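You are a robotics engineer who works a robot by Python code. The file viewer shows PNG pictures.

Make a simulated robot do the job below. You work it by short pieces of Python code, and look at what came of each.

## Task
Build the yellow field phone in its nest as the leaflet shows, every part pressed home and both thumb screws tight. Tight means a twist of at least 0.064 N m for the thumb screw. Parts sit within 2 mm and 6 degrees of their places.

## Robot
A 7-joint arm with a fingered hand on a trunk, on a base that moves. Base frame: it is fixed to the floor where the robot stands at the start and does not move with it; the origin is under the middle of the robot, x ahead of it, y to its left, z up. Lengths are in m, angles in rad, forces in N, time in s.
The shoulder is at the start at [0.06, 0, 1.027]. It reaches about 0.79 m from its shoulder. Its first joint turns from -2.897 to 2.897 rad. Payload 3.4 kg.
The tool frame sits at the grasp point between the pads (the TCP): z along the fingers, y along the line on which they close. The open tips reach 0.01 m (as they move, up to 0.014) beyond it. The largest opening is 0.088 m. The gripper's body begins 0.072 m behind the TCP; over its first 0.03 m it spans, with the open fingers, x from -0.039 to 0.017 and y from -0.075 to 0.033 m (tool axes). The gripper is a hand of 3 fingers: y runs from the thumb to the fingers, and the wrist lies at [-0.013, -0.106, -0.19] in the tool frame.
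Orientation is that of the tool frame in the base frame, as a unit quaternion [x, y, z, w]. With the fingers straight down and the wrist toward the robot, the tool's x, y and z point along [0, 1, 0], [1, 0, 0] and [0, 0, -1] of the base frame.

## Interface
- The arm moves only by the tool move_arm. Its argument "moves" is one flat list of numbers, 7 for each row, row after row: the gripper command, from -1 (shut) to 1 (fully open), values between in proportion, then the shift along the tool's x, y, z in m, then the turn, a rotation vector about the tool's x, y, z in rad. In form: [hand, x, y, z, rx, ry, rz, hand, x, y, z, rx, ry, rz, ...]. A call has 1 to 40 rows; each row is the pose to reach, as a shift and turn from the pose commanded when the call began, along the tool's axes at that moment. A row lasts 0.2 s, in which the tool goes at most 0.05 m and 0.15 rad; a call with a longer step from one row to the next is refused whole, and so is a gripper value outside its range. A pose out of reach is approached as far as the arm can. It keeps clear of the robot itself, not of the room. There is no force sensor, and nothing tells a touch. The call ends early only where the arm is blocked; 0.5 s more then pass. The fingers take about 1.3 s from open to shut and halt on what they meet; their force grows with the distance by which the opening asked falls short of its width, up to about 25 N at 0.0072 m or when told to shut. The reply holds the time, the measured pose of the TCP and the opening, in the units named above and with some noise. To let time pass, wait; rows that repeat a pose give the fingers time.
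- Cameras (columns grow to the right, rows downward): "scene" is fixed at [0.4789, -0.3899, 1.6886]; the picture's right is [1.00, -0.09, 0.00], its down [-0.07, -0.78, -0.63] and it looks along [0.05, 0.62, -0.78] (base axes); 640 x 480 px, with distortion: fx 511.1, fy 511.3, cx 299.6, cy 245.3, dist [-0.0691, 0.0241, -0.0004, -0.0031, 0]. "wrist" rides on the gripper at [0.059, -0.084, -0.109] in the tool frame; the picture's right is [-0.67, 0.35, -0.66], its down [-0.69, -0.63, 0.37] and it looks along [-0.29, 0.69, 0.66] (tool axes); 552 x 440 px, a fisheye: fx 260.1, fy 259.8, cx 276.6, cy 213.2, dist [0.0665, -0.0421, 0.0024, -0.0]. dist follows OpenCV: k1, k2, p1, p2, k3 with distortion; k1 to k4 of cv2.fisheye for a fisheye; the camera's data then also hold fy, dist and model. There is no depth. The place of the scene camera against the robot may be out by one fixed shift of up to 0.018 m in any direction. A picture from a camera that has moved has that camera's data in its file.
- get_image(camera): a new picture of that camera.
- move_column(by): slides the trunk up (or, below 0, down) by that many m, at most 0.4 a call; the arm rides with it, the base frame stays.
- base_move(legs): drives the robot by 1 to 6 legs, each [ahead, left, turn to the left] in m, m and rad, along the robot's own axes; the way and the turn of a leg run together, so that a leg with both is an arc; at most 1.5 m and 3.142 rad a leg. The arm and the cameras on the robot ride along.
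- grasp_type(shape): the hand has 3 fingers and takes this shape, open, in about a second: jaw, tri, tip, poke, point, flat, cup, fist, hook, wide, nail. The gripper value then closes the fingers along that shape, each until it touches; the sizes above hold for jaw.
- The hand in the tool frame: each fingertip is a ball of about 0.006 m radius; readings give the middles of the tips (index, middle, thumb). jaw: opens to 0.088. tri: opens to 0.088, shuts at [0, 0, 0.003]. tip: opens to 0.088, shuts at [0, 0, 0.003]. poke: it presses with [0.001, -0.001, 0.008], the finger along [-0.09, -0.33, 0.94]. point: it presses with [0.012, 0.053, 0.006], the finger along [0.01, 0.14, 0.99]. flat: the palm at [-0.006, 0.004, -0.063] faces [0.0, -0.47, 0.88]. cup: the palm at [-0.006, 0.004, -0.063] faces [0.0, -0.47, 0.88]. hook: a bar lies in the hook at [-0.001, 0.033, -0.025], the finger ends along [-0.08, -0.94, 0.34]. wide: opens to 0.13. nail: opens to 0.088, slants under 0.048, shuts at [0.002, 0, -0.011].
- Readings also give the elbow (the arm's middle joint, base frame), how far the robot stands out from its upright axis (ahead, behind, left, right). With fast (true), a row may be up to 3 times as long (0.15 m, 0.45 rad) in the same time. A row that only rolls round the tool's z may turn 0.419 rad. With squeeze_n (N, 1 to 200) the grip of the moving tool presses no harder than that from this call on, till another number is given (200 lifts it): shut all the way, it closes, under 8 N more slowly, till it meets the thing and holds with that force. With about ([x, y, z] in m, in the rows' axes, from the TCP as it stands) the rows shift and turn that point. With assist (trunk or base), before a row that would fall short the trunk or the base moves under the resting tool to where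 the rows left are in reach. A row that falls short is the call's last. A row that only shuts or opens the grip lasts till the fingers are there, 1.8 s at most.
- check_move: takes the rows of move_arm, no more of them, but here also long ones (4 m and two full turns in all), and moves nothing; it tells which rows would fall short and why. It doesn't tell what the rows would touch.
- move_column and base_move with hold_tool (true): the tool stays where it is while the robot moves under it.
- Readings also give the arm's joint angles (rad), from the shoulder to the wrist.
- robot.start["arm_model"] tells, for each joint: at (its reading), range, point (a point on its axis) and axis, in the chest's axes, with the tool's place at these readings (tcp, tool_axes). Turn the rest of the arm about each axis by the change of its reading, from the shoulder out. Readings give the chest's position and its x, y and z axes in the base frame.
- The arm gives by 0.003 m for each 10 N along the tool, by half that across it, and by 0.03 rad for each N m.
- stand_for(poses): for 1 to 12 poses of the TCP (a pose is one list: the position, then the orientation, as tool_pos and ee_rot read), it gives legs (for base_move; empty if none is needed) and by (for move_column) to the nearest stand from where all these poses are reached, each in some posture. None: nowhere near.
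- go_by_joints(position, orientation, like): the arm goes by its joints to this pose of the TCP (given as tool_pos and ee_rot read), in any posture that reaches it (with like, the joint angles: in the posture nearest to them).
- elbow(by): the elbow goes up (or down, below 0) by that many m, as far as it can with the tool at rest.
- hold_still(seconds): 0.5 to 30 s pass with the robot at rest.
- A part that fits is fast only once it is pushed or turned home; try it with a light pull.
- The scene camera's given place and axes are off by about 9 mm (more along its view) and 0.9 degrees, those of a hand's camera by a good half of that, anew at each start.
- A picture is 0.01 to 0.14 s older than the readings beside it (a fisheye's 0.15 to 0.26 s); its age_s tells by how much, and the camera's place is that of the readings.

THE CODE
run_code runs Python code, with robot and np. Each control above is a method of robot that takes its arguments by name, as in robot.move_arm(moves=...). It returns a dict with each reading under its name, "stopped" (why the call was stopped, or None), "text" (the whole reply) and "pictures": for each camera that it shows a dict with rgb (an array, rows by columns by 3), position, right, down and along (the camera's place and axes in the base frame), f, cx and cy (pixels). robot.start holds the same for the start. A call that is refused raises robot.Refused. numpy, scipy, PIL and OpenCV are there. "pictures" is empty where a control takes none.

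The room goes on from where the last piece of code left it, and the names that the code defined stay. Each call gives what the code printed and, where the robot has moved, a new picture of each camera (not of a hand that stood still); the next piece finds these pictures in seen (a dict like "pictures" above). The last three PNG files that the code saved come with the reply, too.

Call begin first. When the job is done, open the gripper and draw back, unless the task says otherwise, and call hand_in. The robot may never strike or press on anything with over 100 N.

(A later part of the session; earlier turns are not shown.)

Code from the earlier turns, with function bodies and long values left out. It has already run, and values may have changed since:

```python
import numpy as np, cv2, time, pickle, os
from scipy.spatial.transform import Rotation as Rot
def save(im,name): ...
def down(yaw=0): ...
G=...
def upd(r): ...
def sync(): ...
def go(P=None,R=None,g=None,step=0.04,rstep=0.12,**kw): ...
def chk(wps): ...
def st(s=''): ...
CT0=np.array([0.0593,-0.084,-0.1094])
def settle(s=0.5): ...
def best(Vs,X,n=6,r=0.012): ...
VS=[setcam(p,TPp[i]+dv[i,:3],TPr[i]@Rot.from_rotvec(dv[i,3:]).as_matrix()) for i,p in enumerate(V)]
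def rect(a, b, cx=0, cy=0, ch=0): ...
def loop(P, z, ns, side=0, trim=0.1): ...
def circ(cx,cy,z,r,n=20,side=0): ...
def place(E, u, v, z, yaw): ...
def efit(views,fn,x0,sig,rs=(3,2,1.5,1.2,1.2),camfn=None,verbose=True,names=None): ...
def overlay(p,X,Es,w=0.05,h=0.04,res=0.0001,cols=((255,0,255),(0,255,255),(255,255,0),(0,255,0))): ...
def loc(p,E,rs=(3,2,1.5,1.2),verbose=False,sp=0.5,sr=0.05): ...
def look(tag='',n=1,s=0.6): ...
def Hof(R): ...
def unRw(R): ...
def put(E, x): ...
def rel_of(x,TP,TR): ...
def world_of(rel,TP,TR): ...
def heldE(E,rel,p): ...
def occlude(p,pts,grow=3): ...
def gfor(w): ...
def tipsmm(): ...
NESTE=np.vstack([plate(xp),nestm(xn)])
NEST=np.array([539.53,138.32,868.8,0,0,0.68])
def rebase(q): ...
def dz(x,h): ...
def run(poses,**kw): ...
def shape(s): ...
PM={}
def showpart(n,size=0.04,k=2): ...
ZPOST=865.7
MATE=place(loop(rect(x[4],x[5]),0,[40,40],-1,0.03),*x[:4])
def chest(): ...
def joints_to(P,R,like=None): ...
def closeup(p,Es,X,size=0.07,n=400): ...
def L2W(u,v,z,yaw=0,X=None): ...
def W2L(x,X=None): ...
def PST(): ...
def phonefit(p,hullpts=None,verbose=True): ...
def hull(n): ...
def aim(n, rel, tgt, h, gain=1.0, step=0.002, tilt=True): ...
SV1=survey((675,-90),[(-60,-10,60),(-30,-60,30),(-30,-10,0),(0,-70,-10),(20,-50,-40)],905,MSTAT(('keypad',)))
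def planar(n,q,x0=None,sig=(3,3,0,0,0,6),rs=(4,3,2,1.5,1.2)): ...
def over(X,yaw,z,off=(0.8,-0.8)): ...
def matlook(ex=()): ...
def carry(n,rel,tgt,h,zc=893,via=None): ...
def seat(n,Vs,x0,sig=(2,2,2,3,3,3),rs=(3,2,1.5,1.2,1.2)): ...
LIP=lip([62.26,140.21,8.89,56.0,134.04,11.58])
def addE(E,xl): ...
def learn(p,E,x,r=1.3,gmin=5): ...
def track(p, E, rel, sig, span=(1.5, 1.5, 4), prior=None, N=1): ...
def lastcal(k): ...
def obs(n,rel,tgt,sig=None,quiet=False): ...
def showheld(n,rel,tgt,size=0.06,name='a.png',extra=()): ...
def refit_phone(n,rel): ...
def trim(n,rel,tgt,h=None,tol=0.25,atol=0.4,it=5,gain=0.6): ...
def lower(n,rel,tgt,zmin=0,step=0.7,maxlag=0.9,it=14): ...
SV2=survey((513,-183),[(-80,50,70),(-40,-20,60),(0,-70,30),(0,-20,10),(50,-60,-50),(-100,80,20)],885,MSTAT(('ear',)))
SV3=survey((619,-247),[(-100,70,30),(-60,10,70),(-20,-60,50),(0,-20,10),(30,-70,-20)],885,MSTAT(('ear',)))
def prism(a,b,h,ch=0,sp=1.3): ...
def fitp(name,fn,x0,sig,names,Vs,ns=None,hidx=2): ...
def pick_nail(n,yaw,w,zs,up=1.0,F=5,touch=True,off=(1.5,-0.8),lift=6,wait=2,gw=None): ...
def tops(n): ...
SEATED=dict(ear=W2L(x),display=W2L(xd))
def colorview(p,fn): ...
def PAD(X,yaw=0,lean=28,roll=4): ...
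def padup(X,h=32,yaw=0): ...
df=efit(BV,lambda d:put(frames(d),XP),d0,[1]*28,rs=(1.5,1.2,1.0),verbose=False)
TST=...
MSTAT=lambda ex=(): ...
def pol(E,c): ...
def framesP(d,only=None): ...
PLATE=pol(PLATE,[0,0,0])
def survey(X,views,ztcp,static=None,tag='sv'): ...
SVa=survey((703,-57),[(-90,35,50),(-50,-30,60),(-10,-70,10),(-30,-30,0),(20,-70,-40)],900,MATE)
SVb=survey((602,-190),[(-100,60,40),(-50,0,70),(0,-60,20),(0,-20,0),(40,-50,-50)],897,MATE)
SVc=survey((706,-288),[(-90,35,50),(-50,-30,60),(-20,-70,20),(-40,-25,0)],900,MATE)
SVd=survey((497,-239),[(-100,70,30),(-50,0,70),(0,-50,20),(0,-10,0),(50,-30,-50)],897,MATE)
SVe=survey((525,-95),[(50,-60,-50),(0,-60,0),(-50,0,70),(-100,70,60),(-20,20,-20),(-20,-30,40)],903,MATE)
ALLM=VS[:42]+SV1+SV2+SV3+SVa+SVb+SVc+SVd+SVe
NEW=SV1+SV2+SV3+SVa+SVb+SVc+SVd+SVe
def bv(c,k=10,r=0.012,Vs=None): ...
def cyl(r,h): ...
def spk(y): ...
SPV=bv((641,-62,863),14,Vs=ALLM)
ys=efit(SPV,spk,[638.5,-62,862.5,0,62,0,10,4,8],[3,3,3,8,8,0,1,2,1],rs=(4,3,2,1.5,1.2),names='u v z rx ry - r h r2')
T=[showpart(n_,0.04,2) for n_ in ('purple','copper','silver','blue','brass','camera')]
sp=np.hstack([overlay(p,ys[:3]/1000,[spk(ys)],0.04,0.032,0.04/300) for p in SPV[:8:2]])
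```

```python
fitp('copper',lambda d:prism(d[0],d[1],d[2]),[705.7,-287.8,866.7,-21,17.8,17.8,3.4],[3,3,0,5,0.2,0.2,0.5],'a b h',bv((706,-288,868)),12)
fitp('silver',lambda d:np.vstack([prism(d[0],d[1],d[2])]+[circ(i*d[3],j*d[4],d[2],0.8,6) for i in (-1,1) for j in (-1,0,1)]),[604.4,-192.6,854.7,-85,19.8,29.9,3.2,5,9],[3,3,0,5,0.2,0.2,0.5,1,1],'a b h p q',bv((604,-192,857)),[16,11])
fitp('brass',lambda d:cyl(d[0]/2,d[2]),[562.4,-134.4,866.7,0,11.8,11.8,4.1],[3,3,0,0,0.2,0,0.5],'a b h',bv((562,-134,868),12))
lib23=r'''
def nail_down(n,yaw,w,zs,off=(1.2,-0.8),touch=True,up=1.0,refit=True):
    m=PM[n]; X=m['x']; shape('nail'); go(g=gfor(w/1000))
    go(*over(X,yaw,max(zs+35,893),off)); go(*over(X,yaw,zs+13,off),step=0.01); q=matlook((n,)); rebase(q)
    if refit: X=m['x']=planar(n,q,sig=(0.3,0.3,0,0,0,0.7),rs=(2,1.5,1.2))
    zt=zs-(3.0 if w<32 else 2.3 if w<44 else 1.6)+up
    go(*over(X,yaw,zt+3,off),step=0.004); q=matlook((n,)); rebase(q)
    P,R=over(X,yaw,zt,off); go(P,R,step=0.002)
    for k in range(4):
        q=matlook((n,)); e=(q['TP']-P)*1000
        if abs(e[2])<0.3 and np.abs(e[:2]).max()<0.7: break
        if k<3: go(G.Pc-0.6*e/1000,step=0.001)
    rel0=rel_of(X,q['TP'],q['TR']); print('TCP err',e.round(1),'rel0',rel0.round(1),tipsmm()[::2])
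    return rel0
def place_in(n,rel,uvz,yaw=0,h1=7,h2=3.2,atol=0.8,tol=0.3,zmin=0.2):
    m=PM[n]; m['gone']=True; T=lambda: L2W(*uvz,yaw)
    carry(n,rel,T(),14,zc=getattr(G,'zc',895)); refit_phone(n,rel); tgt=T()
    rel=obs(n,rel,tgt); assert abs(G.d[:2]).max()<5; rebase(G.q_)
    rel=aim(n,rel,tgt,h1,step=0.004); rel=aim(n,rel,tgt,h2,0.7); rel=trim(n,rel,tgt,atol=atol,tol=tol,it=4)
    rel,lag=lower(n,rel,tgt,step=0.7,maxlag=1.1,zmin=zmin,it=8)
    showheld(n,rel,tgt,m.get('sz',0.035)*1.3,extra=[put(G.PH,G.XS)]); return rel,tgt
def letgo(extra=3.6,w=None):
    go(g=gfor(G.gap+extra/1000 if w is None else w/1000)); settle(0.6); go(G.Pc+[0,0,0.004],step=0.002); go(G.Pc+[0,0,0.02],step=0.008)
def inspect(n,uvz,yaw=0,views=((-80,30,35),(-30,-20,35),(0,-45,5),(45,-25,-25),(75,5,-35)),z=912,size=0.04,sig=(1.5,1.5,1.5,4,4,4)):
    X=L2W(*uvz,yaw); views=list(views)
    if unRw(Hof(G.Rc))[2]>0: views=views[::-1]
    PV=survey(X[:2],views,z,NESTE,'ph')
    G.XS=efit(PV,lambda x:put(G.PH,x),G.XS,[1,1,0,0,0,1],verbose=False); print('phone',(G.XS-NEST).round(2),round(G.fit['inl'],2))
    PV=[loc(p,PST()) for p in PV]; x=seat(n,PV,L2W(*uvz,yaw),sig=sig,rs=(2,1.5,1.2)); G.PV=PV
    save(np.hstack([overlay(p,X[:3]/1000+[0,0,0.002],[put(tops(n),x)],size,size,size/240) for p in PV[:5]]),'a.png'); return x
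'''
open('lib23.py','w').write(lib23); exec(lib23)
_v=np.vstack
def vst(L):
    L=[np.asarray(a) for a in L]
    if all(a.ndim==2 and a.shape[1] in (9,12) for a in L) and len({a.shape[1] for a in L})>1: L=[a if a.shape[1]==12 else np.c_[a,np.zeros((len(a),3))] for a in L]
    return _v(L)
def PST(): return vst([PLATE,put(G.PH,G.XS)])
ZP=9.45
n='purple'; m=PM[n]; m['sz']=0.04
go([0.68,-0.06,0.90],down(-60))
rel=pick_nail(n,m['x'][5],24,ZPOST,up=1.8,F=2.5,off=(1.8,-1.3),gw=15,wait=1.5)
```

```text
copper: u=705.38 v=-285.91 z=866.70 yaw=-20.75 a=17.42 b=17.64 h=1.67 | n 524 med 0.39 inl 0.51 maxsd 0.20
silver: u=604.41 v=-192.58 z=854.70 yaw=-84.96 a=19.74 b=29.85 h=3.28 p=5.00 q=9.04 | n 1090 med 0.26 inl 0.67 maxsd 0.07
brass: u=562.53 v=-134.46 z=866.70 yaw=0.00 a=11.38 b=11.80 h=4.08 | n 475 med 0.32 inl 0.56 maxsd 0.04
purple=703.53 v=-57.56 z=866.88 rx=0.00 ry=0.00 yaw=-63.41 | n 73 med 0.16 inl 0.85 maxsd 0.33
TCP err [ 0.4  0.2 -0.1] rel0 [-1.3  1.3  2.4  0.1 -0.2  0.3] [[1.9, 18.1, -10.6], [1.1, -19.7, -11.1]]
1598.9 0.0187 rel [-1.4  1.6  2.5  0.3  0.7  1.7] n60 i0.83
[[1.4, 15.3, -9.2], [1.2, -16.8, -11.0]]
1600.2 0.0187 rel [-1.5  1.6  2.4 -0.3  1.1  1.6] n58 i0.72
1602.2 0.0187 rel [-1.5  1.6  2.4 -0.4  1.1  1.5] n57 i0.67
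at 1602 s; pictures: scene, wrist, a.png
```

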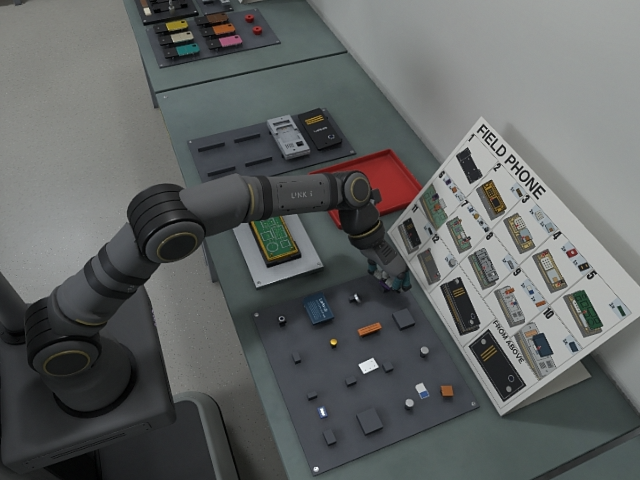

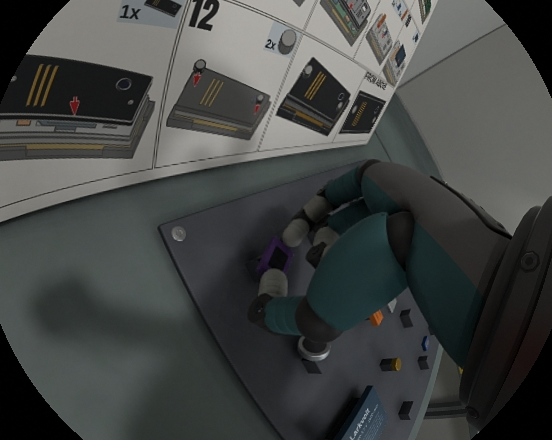

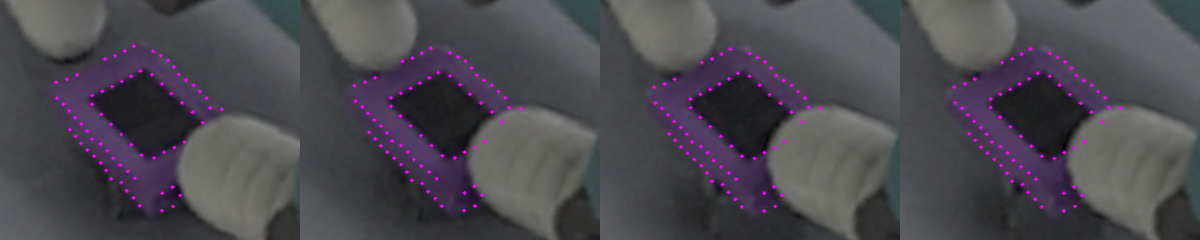

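```python
FRM=addE(framesP(df),[0,0,7.66,0,0,0]); G.PH=vst([LIP[::2],FRM])
rel,tgt=place_in(n,rel,(0,20,ZP+0.2))
```

```text
phone [-0.54  1.06  0.    0.    0.    0.13] n 198 inl 0.64
rel [-1.5  1.5  2.4 -2.   1.6  0.9] n41 i0.80 loc n283 i0.69 | off [ 1.16  1.13 17.29 -1.62  0.86 -1.09] lag [0.2 1.9 0.8] 0.0187
rel [-1.5  1.5  2.4 -3.3  1.1  0.8] n50 i0.82 loc n263 i0.69 | off [ 0.58  0.2   6.42 -1.4  -0.69  0.07] lag [ 0.6  0.3 -0.6] 0.0187
rel [-1.4  1.5  2.4 -3.3  1.1  1. ] n49 i0.78 loc n257 i0.77 | off [-0.31 -0.15  3.75  0.01 -0.22  0.22] lag [-0.   0.  -0.1] 0.0187
rel [-1.4  1.5  2.4 -3.5  1.   1. ] n49 i0.80 loc n259 i0.74 | off [-0.3  -0.17  3.75 -0.13 -0.35  0.21] lag [-0.2 -0.1 -0.1] 0.0187
rel [-1.4  1.5  2.4 -3.1  0.8  1.1] n49 i0.82 loc n260 i0.78 | off [ 0.25 -0.49  3.25  0.25 -0.53  0.27] lag [ 0.2 -0.5  0.1] 0.0187
rel [-1.4  1.4  2.3 -2.8  1.6  1.8] n48 i0.77 loc n253 i0.77 | off [-0.15  0.16  1.81  0.48  0.31  1.  ] lag [-0.1  0.1 -0.5] 0.0187
rel [-1.4  1.4  2.3 -3.   2.   1.5] n50 i0.82 loc n260 i0.75 | off [0.54 0.07 2.02 0.33 0.63 0.76] lag [0.6 0.  0.4] 0.0187
rel [-1.5  1.6  2.5 -4.6  1.2  0.4] n46 i0.78 loc n252 i0.76 | off [-0.36  0.12  0.96 -1.31 -0.17 -0.4 ] lag [-0.  -0.1 -0.1] 0.0187
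rel [-1.5  1.6  2.4 -4.4  1.5  0.6] n48 i0.77 loc n255 i0.75 | off [-0.36  0.07  0.93 -1.12  0.17 -0.16] lag [-0.2 -0.   0.6] 0.0187
rel [-1.3  1.5  2.7 -5.7  1.3  0.1] n49 i0.61 loc n250 i0.68 | off [-0.37  0.08  0.68 -2.46 -0.18 -0.65] lag [-0.5  0.1  0.8] 0.019
rel [-1.3  1.5  2.7 -6.5  0.9  0.6] n49 i0.63 loc n252 i0.68 | off [-0.35  0.12  0.75 -3.22 -0.56 -0.27] lag [-0.6  0.2  1.5] 0.019
at 1622 s; pictures: scene, wrist, a.png
```

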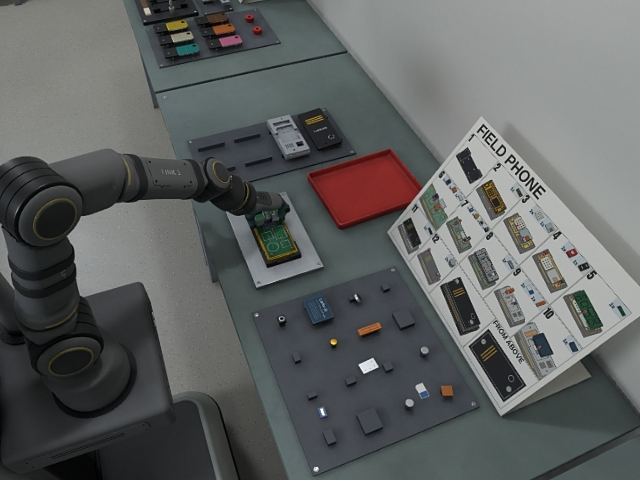

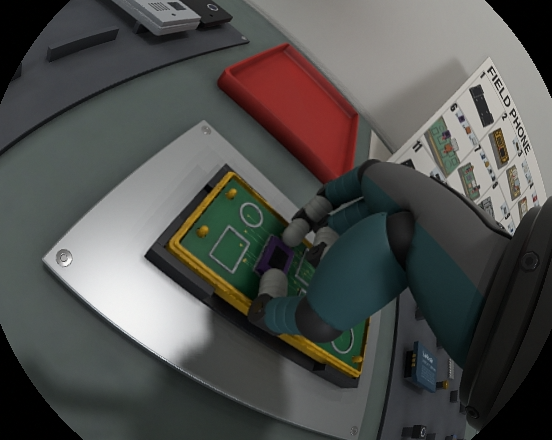

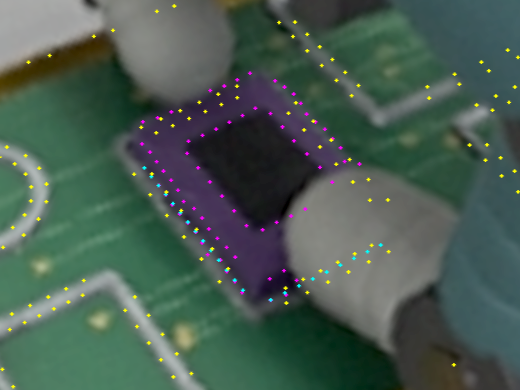

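```python
go(G.Pc+[0,0,0.0012],step=0.001); letgo()
SOCK=dict(blue=(-12,45,20,14),purple=(0,20,26,18),silver=(13,-12,22,32),copper=(-13,-12,20,20),camera=(14,-44,16,16),brass=(14,45,6.87),speaker=(-12,-43,10.87))
def rims(names,w=1.0,zt=11.0,zb=9.45):
    c=np.array([0.7,0.45,0.55]); E=[]
    for k in names:
        s=SOCK[k]
        for o,z,side in ((1,zt,-1),(1,zb,1),(-1,zt,1),(-1,zb,-1)):
            E.append(pol(loop(rect(s[2]+o*w,s[3]+o*w,s[0],s[1]),z,6,side,0.2) if len(s)==4 else circ(s[0],s[1],z,s[2]+o*w/2,20,side),-o*c))
    return np.vstack(E)
FREE=[k for k in SOCK if k!='purple']
PV=survey(L2W(0,20,0)[:2],[(-80,30,35),(-30,-20,35),(0,-45,5),(0,-80,50),(45,-25,-25),(75,5,-35),(60,-50,-70)],908,NESTE,'ph')
d=efit(PV,lambda d:put(rims(FREE,*d[:3]),G.XS+[d[3],d[4],0,0,0,d[5]]),[1.2,11,9.45,0,-0.5,0],[1]*6,rs=(2,1.5,1.2,1.0),names='w zt zb du dv dyaw')
RW=d[:3].copy(); G.XS=G.XS+[d[3],d[4],0,0,0,d[5]]; print((G.XS-NEST).round(2))
G.PH=vst([LIP[::3],rims(FREE,*RW)]); PV=[loc(p,PST()) for p in PV]
x=seat(n,PV,L2W(0,20,ZP+0.2),rs=(2,1.5,1.2)); X=L2W(0,20,ZP)
save(np.hstack([overlay(p,X[:3]/1000+[0,0,0.002],[put(tops(n),x)],0.04,0.04,0.04/240) for p in PV[:3]+PV[-2:]]),'a.png')
```

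```text
w=1.02 zt=11.34 zb=10.26 du=1.03 dv=-0.58 dyaw=-0.09 | n 1698 med 0.18 inl 0.85 maxsd 0.04
[0.49 0.48 0.   0.   0.   0.04]
purple in phone [ 0.2  20.04  9.99  1.32 -1.28 -0.2 ] n350 i0.70 sd [0.02 0.03 0.05 0.52 0.36 0.17]
at 1645 s; pictures: scene, wrist, a.png
```

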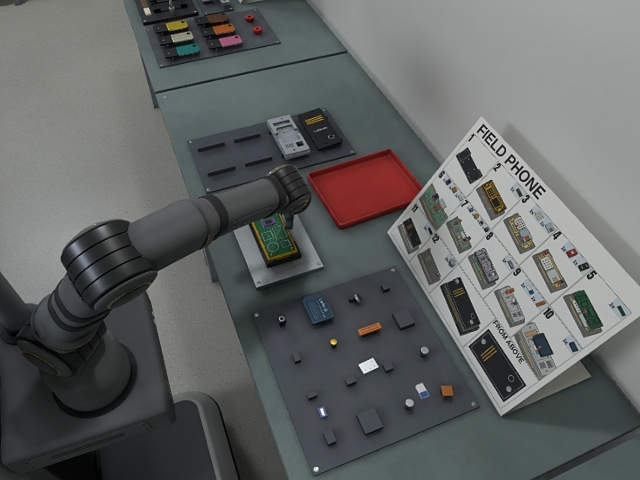

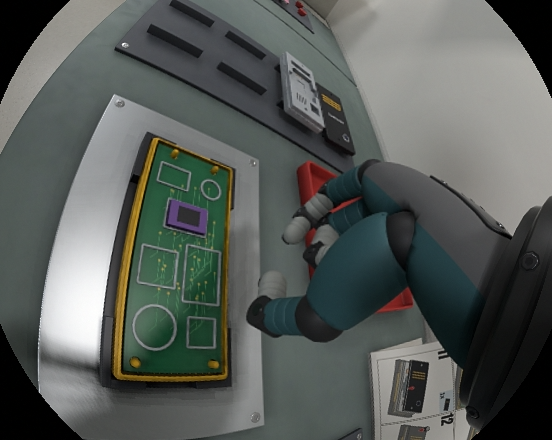

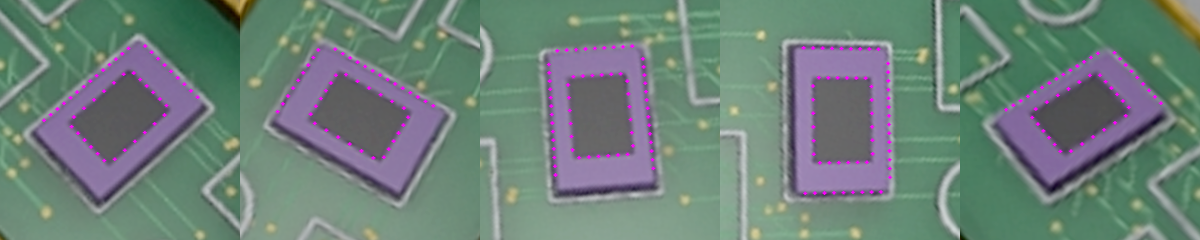

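```python
lib24=r'''
def press(X,F=25,yaw=0,hover=10,lean=28,static=None,extra=3.5):
    X=np.array(X[:3],float); Pp,R=PAD(X,yaw,lean); G.errmax=20
    try:
        go(Pp+[0,0,hover/1000],R,step=0.012); p=look('poke'); q=loc(p,PST() if static is None else static,sp=0.35); rebase(q)
        go(Pp+[0,0,0.003],R,step=0.004); settle(0.5); b=(G.P-G.Pc)[2]*500; out=[]; h=0
        for f in (6,F*0.6,F,F):
            s=out[-1][0] if out else -0.5
            hn=max(s-f*0.3,-F*0.3-extra)
            if hn>h-0.7: continue
            h=hn; go(Pp+[0,0,h/1000],R,step=0.0012); settle(0.5); s=float(G.P[2]-Pp[2])*1000-b; out.append((round(s,1),round((s-h)/0.3)))
        print('press (sink mm, N):',[(float(a),int(c)) for a,c in out],tipsmm()[0])
        go(Pp+[0,0,0.002],R,step=0.004); go(Pp+[0,0,hover/1000],R,step=0.01)
    finally: G.errmax=9
    return out
def presspart(u,v,z,F=25,h=32):
    X=L2W(u,v,z)
    if G.last['shape']!='poke': go(np.r_[X[:2]/1000,max(G.Pc[2],0.92)],down(0)); shape('poke')
    padup(X,25); o=press(X,F); padup(X,h); return o
'''
open('lib24.py','w').write(lib24); exec(lib24)
presspart(0,20,13.6); go(None,down(0)); shape('nail'); go(g=-0.5)
x=inspect('purple',(0,20,10.0)); st()
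```

```text
press (sink mm, N): [(-0.4, 6), (-0.5, 15), (-1.1, 23)] [1.6, 1.1, 3.1]
phone [-0.56  0.59  0.    0.    0.    0.14] 0.72
purple in phone [ 0.1  20.01  9.9   0.83 -0.92 -0.24] n249 i0.72 sd [0.03 0.04 0.06 0.72 0.55 0.19]
 P [0.5268 0.1008 0.9114] err mm [ 0.9  0.  -0.6] deg [-0.12 -0.11  0.43] gap 0.0222 q [-0.25  0.39  0.41  1.67 -0.72  1.49  2.24]
at 1679 s; pictures: scene, wrist, a.png
```

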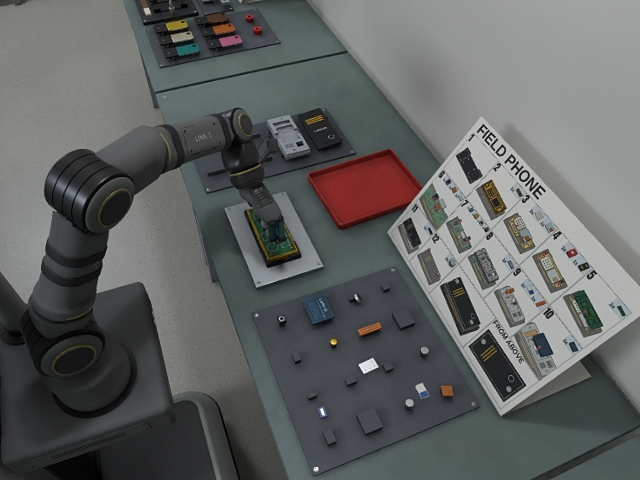

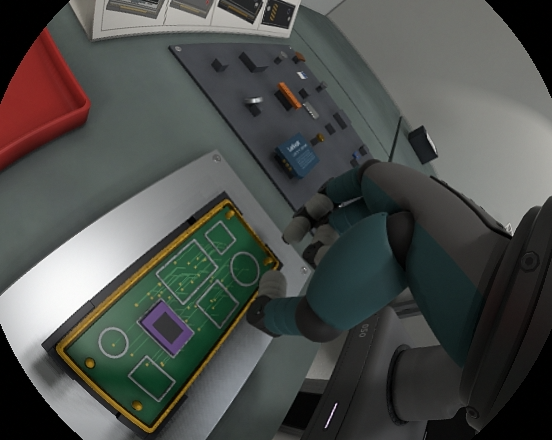

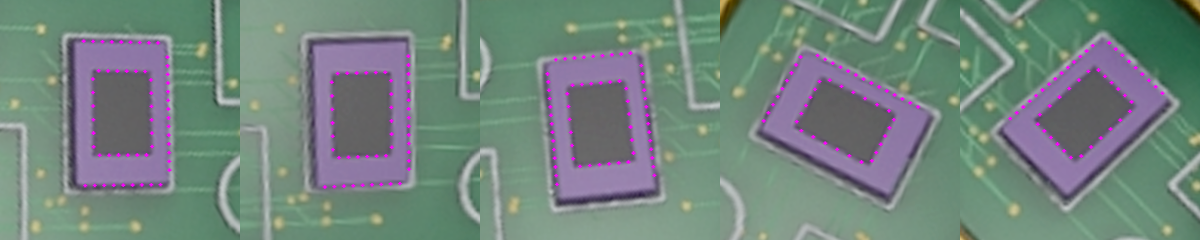

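```python
SEATED['purple']=W2L(x)
def pull(n,x,yaw,w,zup,gw,F=2.5,steps=(0,1,0.8),par=None):
    shape('nail'); go(*over(x,yaw,x[2]+30,(1.6,-1.3)),g=gfor(w/1000)); go(*over(x,yaw,x[2]+8,(1.6,-1.3)),step=0.008); p=look(); rebase(loc(p,PST()))
    go(*over(x,yaw,x[2]-3.9+zup+2,(1.6,-1.3)),step=0.003); p=look(); rebase(loc(p,PST())); go(*over(x,yaw,x[2]-3.9+zup,(1.6,-1.3)),step=0.002)
    p=look(); q=loc(p,PST()); L=learn(q,PM[n]['E'],x); B=learn(q,(G.PH if par is None else par)[:,:9],G.XS); go(g=gfor(gw/1000),squeeze_n=F)
    for d in steps:
        go(G.Pc+[0,0,d/1000],step=0.001); p=look(); q=loc(p,PLATE,sp=0.3)
        a=efit([q],lambda z:put(B,G.XS+[0,0,z[0],z[1],z[2],0]),[0,0,0],[2,2,2],verbose=False); b=efit([q],lambda z:put(L,dz(x,z[0])),[0],[2],verbose=False)
        print('tool z',round(q['TP'][2]*1000,2),'lag',round((q['TP']-G.Pc)[2]*1000,1),'parent up',a.round(2),'part up',b.round(2),G.gap)
    go(G.Pc-[0,0,sum(steps)/1000+0.0002],step=0.001); letgo()
pull('purple',x,0.7,24,2.0,15)
```

```text
tool z 876.7 lag -0.1 parent up [0.2  0.23 0.75] part up [-0.07] 0.02
tool z 877.66 lag -0.1 parent up [0.58 0.6  0.28] part up [0.57] 0.0198
tool z 878.3 lag -0.3 parent up [1.44 1.19 0.25] part up [2.05] 0.0198
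at 1696 s; pictures: scene, wrist
```

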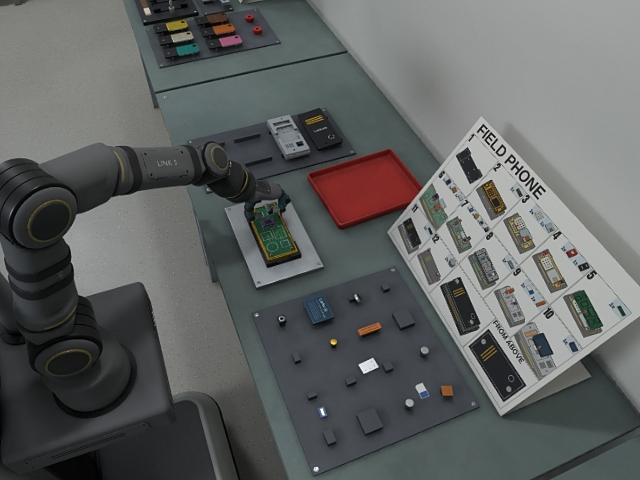

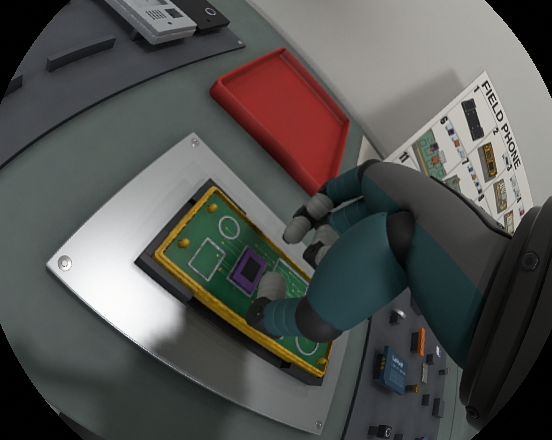

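```python
r0=loc(lastcal(-4),PST()); Lp=learn(r0,vst([LIP])[:,:9],G.XS); Rm=learn(r0,rims(FREE,*RW)[:,:9],G.XS)
for k in (-3,-2,-1):
    q=loc(lastcal(k),PLATE,sp=0.3)
    print(k,'shell',efit([q],lambda z:put(Lp,G.XS+[0,0,z[0],z[1],z[2],0]),[0,0,0],[2,2,2],verbose=False).round(2),'board',efit([q],lambda z:put(Rm,G.XS+[0,0,z[0],z[1],z[2],0]),[0,0,0],[2,2,2],verbose=False).round(2))
n='copper'; m=PM[n]
CVs=bv((706,-288,868),12)
orange=lambda r,g,b: 200*np.clip((r-b)/(r+b),0,0.3)
CVo=[colorview(p,orange) for p in CVs]
x=efit(CVo,lambda x:place(np.vstack([loop(rect(x[4],x[4]),x[5],12,-1),loop(rect(x[4],x[4]),0,12,1)]),*x[:4]),[705.7,-287.8,866.7,-21,17.8,3.4],[3,3,0.3,4,1,1],rs=(4,3,2,1.5,1.2),names='u v z yaw a h')
G.ns=12; m.update(E=prism(17.8,17.8,x[5]+x[2]-866.7),x=np.r_[x[:2],866.7,0,0,x[3]],d=np.array([17.8,17.8,x[5]]),h=x[5]+x[2]-866.7,L=CVs); G.ns=None
save(showpart('copper',0.035,4),'a.png')
```

```text
-3 shell [0.24 0.25 0.24] board [0.14 0.2  1.04]
-2 shell [0.17 0.19 0.15] board [0.62 0.64 0.27]
-1 shell [ 0.17  0.16 -0.1 ] board [1.54 1.08 0.19]
u=704.79 v=-284.51 z=866.72 yaw=-20.65 a=18.26 h=3.36 | n 558 med 0.19 inl 0.82 maxsd 0.16
at 1696 s; pictures: a.png
```

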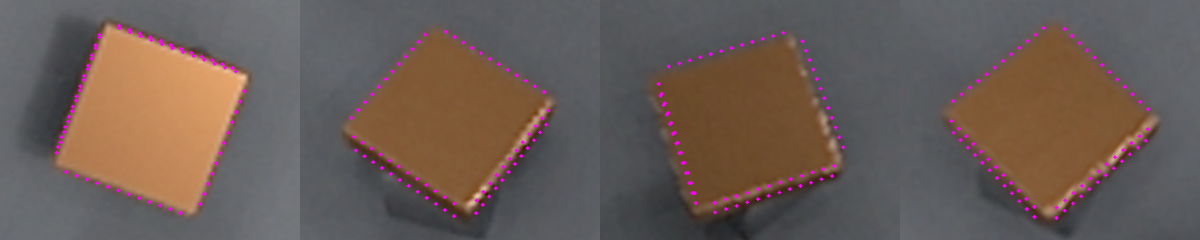

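```python
X=L2W(0,-12,9.6); go(np.r_[X[:2]/1000,0.915],down(0.7)); shape('tri'); go(g=gfor(0.016))
go(np.r_[X[:2]/1000,(X[2]+20)/1000],step=0.01); p=look(); rebase(loc(p,PST()))
go(np.r_[X[:2]/1000,(X[2]+12.5)/1000],step=0.003); G.errmax=20
for h in (8,4,0,-3):
    go(np.r_[X[:2]/1000,(X[2]+h)/1000],step=0.0015); p=look(); q=loc(p,PLATE); print(h,'tool',round(q['TP'][2]*1000-X[2],1),'F~',round((q['TP']-G.Pc)[2]*1000/0.3),tipsmm())
go(np.r_[X[:2]/1000,(X[2]+14)/1000],step=0.004); G.errmax=9; go(G.Pc+[0,0,0.025],step=0.01)
shape('nail'); p=look(); phonefit(p)
pull('purple',L2W(*SEATED['purple'][:3]),0.7,24,2.0,15)
r0=loc(lastcal(-4),PST()); Lp=learn(r0,vst([LIP])[:,:9],G.XS); Rm=learn(r0,rims(FREE,*RW)[:,:9],G.XS); q=loc(lastcal(-1),PLATE,sp=0.3)
print('shell',efit([q],lambda z:put(Lp,G.XS+[0,0,z[0],z[1],z[2],0]),[0,0,0],[2,2,2],verbose=False).round(2),'board',efit([q],lambda z:put(Rm,G.XS+[0,0,z[0],z[1],z[2],0]),[0,0,0],[2,2,2],verbose=False).round(2))
```

```text
8 tool 10.5 F~ 8 [[6.3, 14.4, 3.0], [-7.5, 13.5, 2.8], [-0.2, -15.1, 2.0]]
4 tool 10.7 F~ 22 [[6.3, 14.4, 3.0], [-7.5, 13.5, 2.8], [0.1, -15.7, 2.0]]
0 tool 10.0 F~ 33 [[6.3, 14.4, 3.0], [-7.1, 12.6, 2.7], [-1.9, -15.6, 2.8]]
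-3 tool 10.0 F~ 43 [[7.5, 12.8, 2.7], [-7.1, 12.6, 2.7], [-1.9, -15.6, 2.8]]
phone [-0.53  0.85  0.    0.    0.   -0.16] n 273 inl 0.81
tool z 876.66 lag -0.1 parent up [0.54 0.31 1.01] part up [0.47] 0.0196
tool z 877.31 lag -0.5 parent up [0.95 0.31 2.39] part up [0.43] 0.0193
tool z 877.89 lag -0.7 parent up [1.58 0.4  2.89] part up [1.66] 0.0192
shell [0.41 0.3  0.53] board [1.64 0.38 2.74]
at 1728 s; pictures: scene, wrist
```

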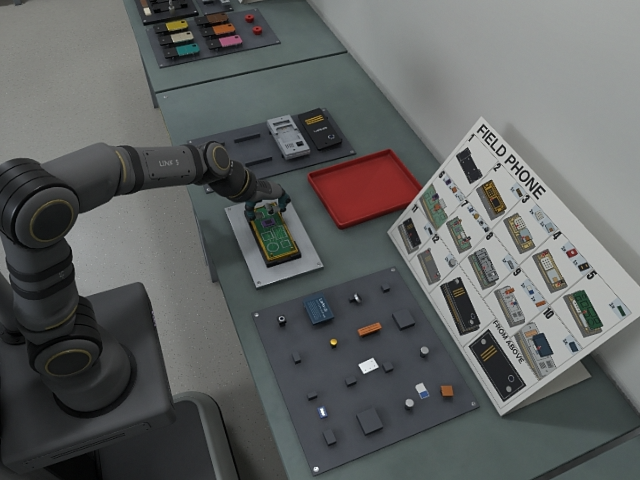

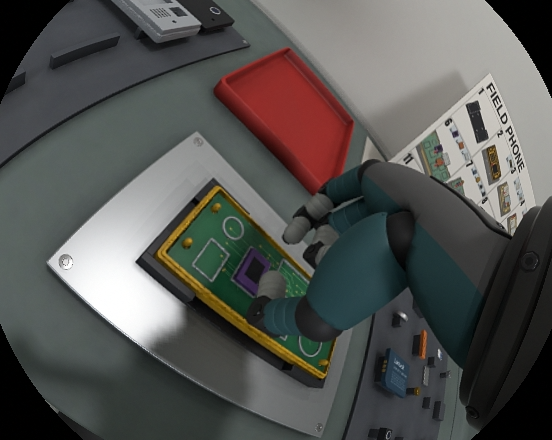

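```python
n='copper'; m=PM[n]; m['sz']=0.035
go([0.62,-0.05,0.915],down(-10)); go([0.70,-0.283,0.90],down(m['x'][5]),g=gfor(0.02)); go(*over(m['x'],m['x'][5],880),step=0.01)
q=matlook((n,)); m['x']=efit([colorview(q,orange)],lambda x:put(np.vstack([loop(rect(18.2,18.2),3.4,12,-1),loop(rect(18.2,18.2),0,12,1)]),x),m['x'],(2,2,0,0,0,3),names='u v z rx ry yaw')
rel=pick_nail(n,m['x'][5],19,ZPOST,up=1.7,F=2.5,off=(2.0,-1.6),gw=9.5,wait=1.5); T0=np.hstack(G.T); save(T0,'b.png')
```

```text
u=704.47 v=-284.83 z=866.70 rx=0.00 ry=0.00 yaw=-20.86 | n 34 med 0.05 inl 0.97 maxsd 0.55
copper=704.40 v=-284.41 z=866.70 rx=0.00 ry=0.00 yaw=-20.45 | n 56 med 0.19 inl 0.68 maxsd 0.40
TCP err [-0.   0.  -0.2] rel0 [-1.6  2.   2.5  0.1 -0.2  0.3] [[1.8, 15.5, -9.7], [0.3, -16.9, -11.4]]
1742.0 0.0134 rel [-2.1  2.2  2.5 -0.2  0.9  0.7] n46 i0.89
[[2.9, 12.0, -10.0], [1.7, -15.1, -12.1]]
1743.5 0.0134 rel [-2.2  2.3  2.1  0.3  0.8  0.8] n45 i0.69
1745.5 0.0134 rel [-2.2  2.3  2.1  0.5  0.9  0.8] n45 i0.71
at 1745 s; pictures: scene, wrist, a.png, b.png
```

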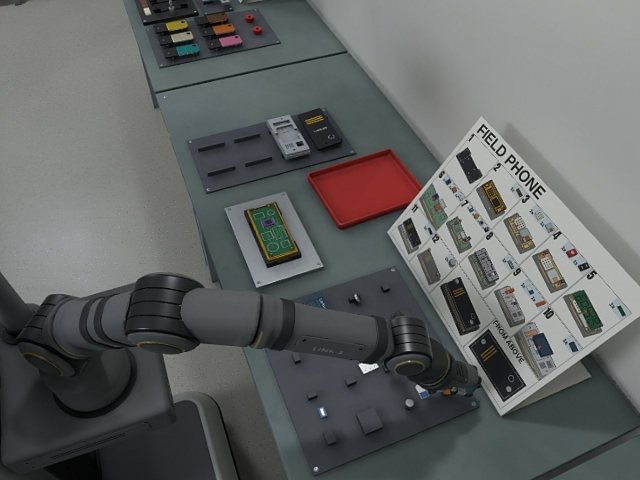

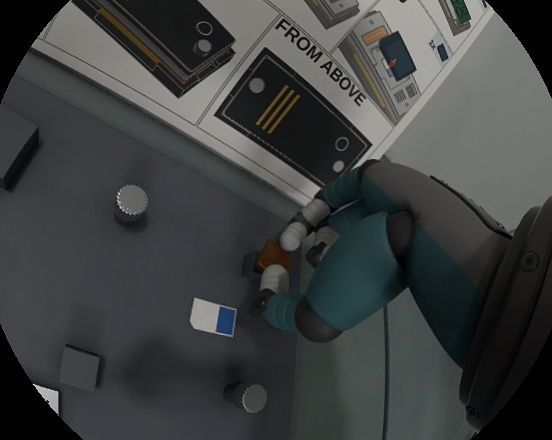

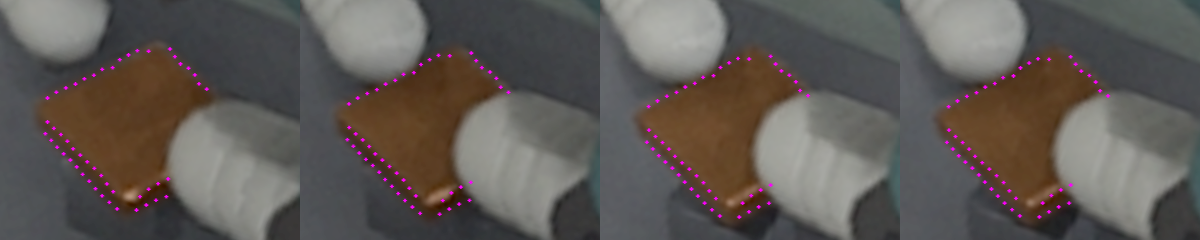

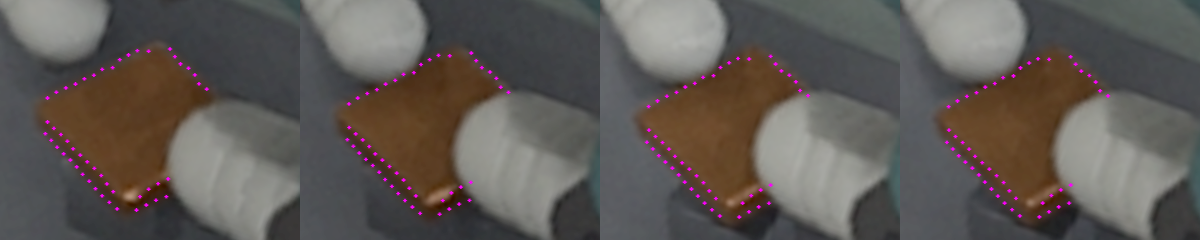

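```python
def setfree(*done):
    global FREE
    FREE=[k for k in FREE if k not in done]; G.PH=vst([LIP[::3],rims(FREE,*RW)]+EXTRA)
EXTRA=[addE(tops('purple')[-24:],SEATED['purple'])]; setfree()
rel,tgt=place_in(n,rel,(-13,-12,9.7)); os.rename('a.png','b.png')
go(G.Pc+[0,0,0.0008],step=0.001); letgo(); setfree('copper')
x=inspect(n,(-13,-12,9.7))
```

```text
phone [0.02 0.18 0.   0.   0.   0.01] n 231 inl 0.80
rel [-2.1  4.5  2.5  1.6  1.7 11. ] n33 i0.64 loc n317 i0.83 | off [-1.37  3.13 17.18  0.94  1.02  9.79] lag [-0.9  0.3  0.3] 0.0134
rel [-2.   4.6  2.7  1.2  1.7 12.5] n35 i0.69 loc n307 i0.77 | off [ 0.05 -0.29  6.96 -0.    0.2   1.74] lag [-0.1 -0.4 -0.2] 0.0134
rel [-2.1  6.2  2.5  2.   3.7  9.9] n33 i0.58 loc n287 i0.80 | off [ 0.55  2.03  3.24  0.93  1.5  -2.49] lag [0.2 0.1 0.1] 0.0134
rel [-2.2  7.4  2.4  3.   0.8 11.5] n36 i0.50 loc n282 i0.80 | off [ 0.38  2.07  3.02  1.24 -1.55  1.25] lag [ 0.3  0.2 -0. ] 0.0134
rel [-2.3  9.   2.3  2.4  0.1 12.1] n34 i0.82 loc n283 i0.78 | off [ 0.42  2.11  3.6   0.54 -2.12  0.68] lag [ 0.3 -0.1  0.7] 0.0134
rel [-2.1  9.7  2.5  2.   1.5 12.5] n31 i0.68 loc n285 i0.79 | off [ 0.22  1.86  3.25  0.34 -0.66  0.61] lag [0.1 0.2 0.2] 0.0134
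rel [-2.5 10.7  2.   1.8  2.6 10.9] n25 i0.80 loc n284 i0.80 | off [-0.2   1.34  2.45  0.42  0.9  -1.53] lag [-0.  -0.3 -0.2] 0.0134
rel [-2.5 10.7  2.1  1.3  3.3 10.4] n25 i0.80 loc n283 i0.80 | off [-0.18  1.34  2.49  0.08  1.61 -2.04] lag [-0.1  0.3  0.5] 0.0134
rel [-2.4 11.2  2.2  0.7  4.2 10.2] n25 i0.72 loc n289 i0.79 | off [ 0.17  1.2   2.31 -0.32  2.63 -2.24] lag [-0.1  0.2  1. ] 0.0134
phone [0.17 0.02 0.   0.   0.   0.09] 0.7
copper in phone [-13.26 -12.02   9.66  -9.25  -4.47  -2.19] n106 i0.61 sd [0.04 0.05 0.14 1.42 1.14 0.33]
at 1786 s; pictures: scene, wrist, b.png, a.png
```

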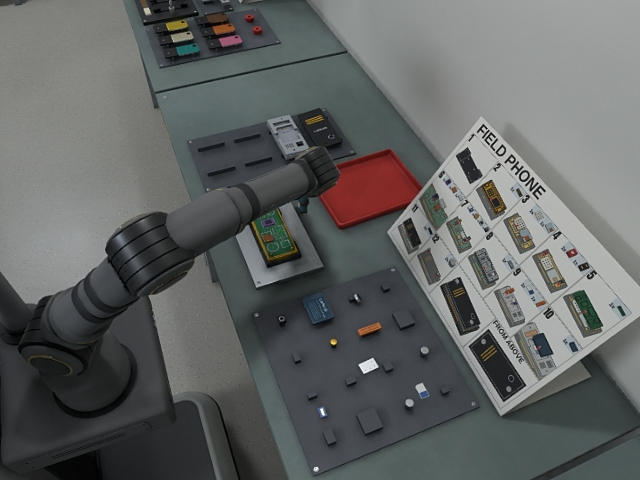

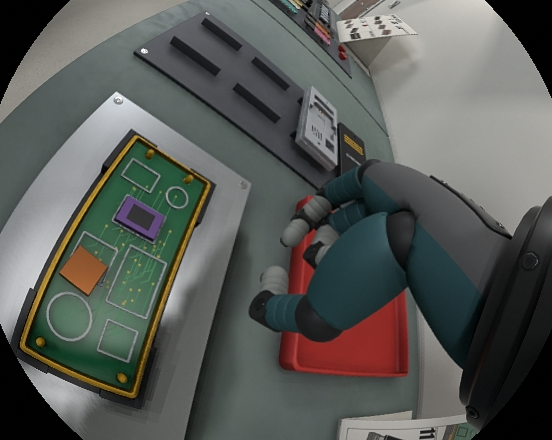

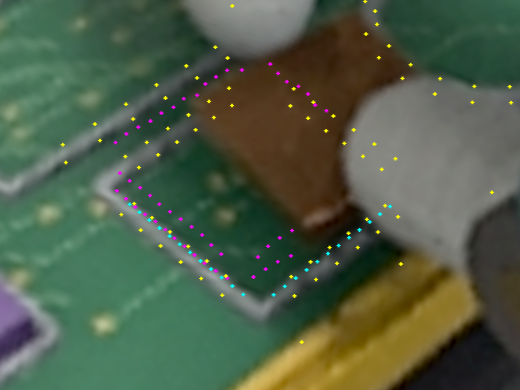

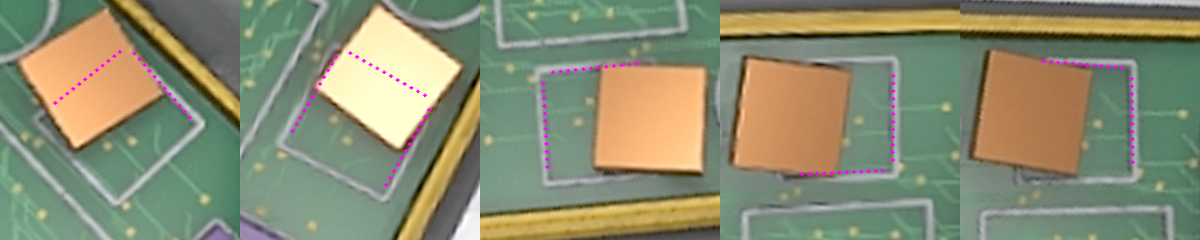

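```python
lib25=r'''
def colorview(p,fn):
    if fn is None: return p
    q=dict(p); a=p['rgb'].astype(np.float32)+4; v=fn(a[...,0],a[...,1],a[...,2]); q['_b']=cv2.GaussianBlur(np.repeat(v[...,None],3,2).astype(np.float32),(0,0),0.6); return q
def cvw(n,p): return colorview(p,PM[n].get('cv'))
def obs(n,rel,tgt,sig=None,quiet=False):
    m=PM[n]; p=look('hold'); pr=np.array(rel,float); E=m['L_']; pc=cvw(n,p)
    sg=np.array(m.get('sig',(0.25,1,0.3,1.5,1.5,2)) if sig is None else sig,float)
    pr[0],pr[2]=m['anchor']
    x=efit([pc],lambda y:heldE(E,y,p),pr,sg,rs=(2,1.5,1.2,1.2),verbose=False)
    if G.fit['inl']<0.6 or G.fit['n']<0.6*m.get('n0',0): x=track(pc,E,m.get('relp',rel),sg,span=(0.8,1,3),prior=m['anchor'])
    rel=x; f1=G.fit
    q=loc(occlude(p,heldE(hull(n),rel,p)[:,:3]),PST()); f2=G.fit; q['mask']=p['mask']
    w=world_of(rel,q['TP'],q['TR']); d=w-tgt; d[5]=(d[5]+180)%360-180; G.q_=q; G.d=d
    if not quiet: print('rel',rel.round(1),'n%d i%.2f'%(f1['n'],f1['inl']),'loc i%.2f'%(f2['inl']),'| off',d.round(2),'lag %.1f'%((q['TP']-G.Pc)[2]*1000),G.gap)
    r0=m.get('relp')
    if r0 is not None and (abs(rel[1]-r0[1])>1.6 or abs(rel[5]-r0[5])>6.5):
        showheld(n,rel,tgt,m.get('sz',0.035)*1.3); G.rel=rel; raise RuntimeError('in-hand estimate drifted')
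    G.rel=rel; return rel
def hsnap(n,rel,sig,prior=None,multi=True,span=(1.5,1.5,5)):
    m=PM[n]; p=look(s=0.5); rel=track(cvw(n,p),m['L_'],rel,sig,span,prior); f=G.fit
    print(G.last['time_s'],G.gap,'rel',rel.round(1),'n%d i%.2f'%(f['n'],f['inl']))
    G.T.append(closeup(p,[heldE(m['L_'],rel,p)],p['TP']+p['TR']@[0,0,-0.003 if p['shape']=='nail' else 0.004],m.get('sz',0.035),240)); G.p_=p; return rel
def silE(n):
    m=PM[n]; return vst([tops(n),m['E'][np.abs(m['E'][:,6:9]).sum(1)>0]]) if m.get('cv') else m['E']
def planar(n,q,x0=None,sig=(3,3,0,0,0,6),rs=(4,3,2,1.5,1.2)):
    m=PM[n]; E=silE(n); return efit([cvw(n,p) for p in (q if isinstance(q,list) else [q])],lambda x:put(E,x),m['x'] if x0 is None else x0,sig,rs=rs,names=n+' v z rx ry yaw')
def pick_nail(n,yaw,w,zs,up=1.0,F=5,touch=True,off=(1.5,-0.8),lift=6,wait=1.5,gw=None):
    m=PM[n]; rel0=nail_down(n,yaw,w,zs,off=off,touch=touch,up=up)
    ref=cvw(n,loc(lastcal(-1),MSTAT((n,)))); E=silE(n)
    m['x']=efit([ref],lambda x:put(E,x),m['x'],(0.15,0.15,0,0,0,0.4),rs=(1.5,1.2),verbose=False)
    m['L_']=learn(ref,E,m['x']); rel0=rel_of(m['x'],ref['TP'],ref['TR']); G.T=[closeup(ref,[put(m['L_'],m['x'])],ref['TP']+ref['TR']@[0,0,-0.003],m.get('sz',0.035),240)]
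    go(g=-1 if gw is None else gfor(gw/1000),squeeze_n=F); rel=hsnap(n,rel0,(2,2,0.15,1.5,1.5,6)); m['anchor']=(rel[0],rel[2]); m['n0']=G.fit['n']
    go(G.Pc+[0,0,lift/1000],step=0.003); rel=hsnap(n,rel,(0.3,1,0.5,2,2,3),m['anchor'],span=(0.7,0.7,3))
    if wait: settle(wait); rel=hsnap(n,rel,(0.3,1,0.5,2,2,3),m['anchor'],span=(0.5,0.5,2))
    m['relp']=rel.copy(); save(np.hstack(G.T),'a.png'); return rel
def seat(n,Vs,x0,sig=(2,2,2,3,3,3),rs=(3,2,1.5,1.2,1.2)):
    E=tops(n); x=efit([cvw(n,p) for p in Vs],lambda x:put(E,x),x0,sig,rs=rs,verbose=False); print(n,'in phone',W2L(x).round(2),'n%d i%.2f'%(G.fit['n'],G.fit['inl'])); return x
def MSTAT(ex=()):
    if G.area=='tray': return TST
    if G.area=='phone': return PST()
    return vst([MATE]+[put(m['E'],m['x']) for n,m in PM.items() if n not in ex and not m.get('gone')])
'''
open('lib25.py','w').write(lib25); exec(lib25)
m['cv']=lambda r,g,b: 300*np.clip((r-g)/(r+g)-0.02,0,0.14)
EXTRA=[addE(tops('purple')[-24:],SEATED['purple'])]
x=seat(n,G.PV,L2W(-13.3,-20.7,11.2,-8),rs=(4,3,2,1.5,1.2)); m['x']=x; G.area='phone'
go([x[0]/1000,x[1]/1000,0.91],down(x[5]))
rel=pick_nail(n,x[5],19,x[2]-1.0,up=1.8,F=2.5,off=(2.0,-1.6),gw=9.5)
```

```text
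copper in phone [-14.12 -20.52  11.64  -7.04  -0.09 -10.28] n120 i0.76
copper=525.40 v=117.37 z=880.44 rx=-7.04 ry=-0.09 yaw=-8.79 | n 35 med 0.34 inl 0.60 maxsd 0.49
TCP err [-0.   0.2 -0. ] rel0 [-1.5  1.8  2.2 -7.  -1.3  0.8] [[2.2, 15.9, -10.2], [1.3, -16.4, -11.7]]
1796.4 0.0147 rel [ 0.1  1.3  2.2 -6.5 -0.1  6.9] n23 i0.87
1797.8 0.0147 rel [-0.1  1.1  1.9 -5.8 -0.8 10. ] n22 i0.68
1799.8 0.0147 rel [-0.1  1.1  2.  -4.8 -0.9 11.2] n21 i0.81
at 1800 s; pictures: scene, wrist, a.png
```

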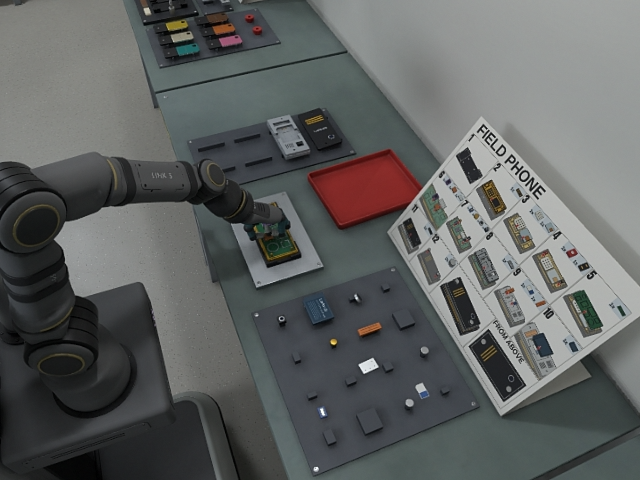

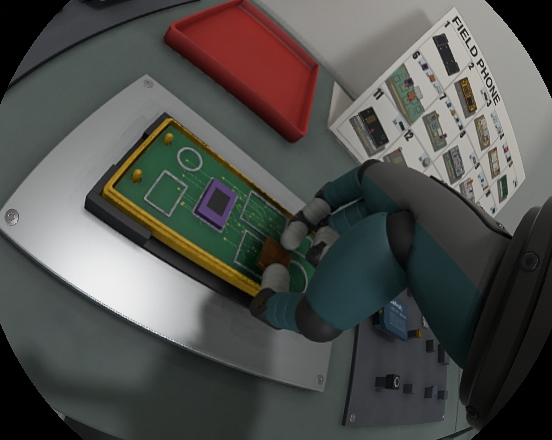

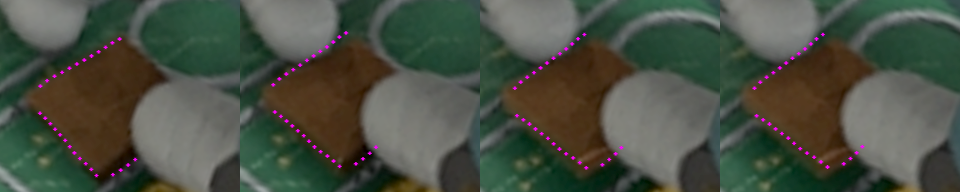

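```python
go(G.Pc+[0,0,0.012],step=0.004)
def slow(P,R=None,v=0.014):
    P0=G.Pc.copy(); R0=G.Rc.copy(); R=R0 if R is None else R; P=np.array(P,float); rv=Rot.from_matrix(R@R0.T).as_rotvec()
    N=max(6,int(np.ceil(max(np.linalg.norm(P-P0)/v,np.linalg.norm(rv)/0.06)))); s=(1-np.cos(np.pi*np.arange(1,N+1)/N))/2
    return run([(P0+(P-P0)*a,Rot.from_rotvec(rv*a).as_matrix()@R0,G.grip) for a in s])
slow([0.53,-0.075+0.0,G.Pc[2]] if False else [0.635,0.075,G.Pc[2]],down(0))
p=look(n=3); m['cv']=None; E=m['E']
r1=track(p,E,[-1.8,1.8,2.1,-2,0,3],(0.7,2,0.3,3,3,5),span=(1,1,5)); print(r1.round(2),G.fit['n'],G.fit['inl'])
Xc=p['TP']+p['TR']@[0,0,-0.003]
save(np.hstack([overlay(p,Xc,[],0.035,0.035,0.035/500),overlay(p,Xc,[heldE(E,r1,p)],0.035,0.035,0.035/500)]),'a.png')
```

```text
[-0.98  2.63  1.98  0.62  1.02  4.41] 46 0.9347826086956522
at 1804 s; pictures: scene, wrist, a.png
```

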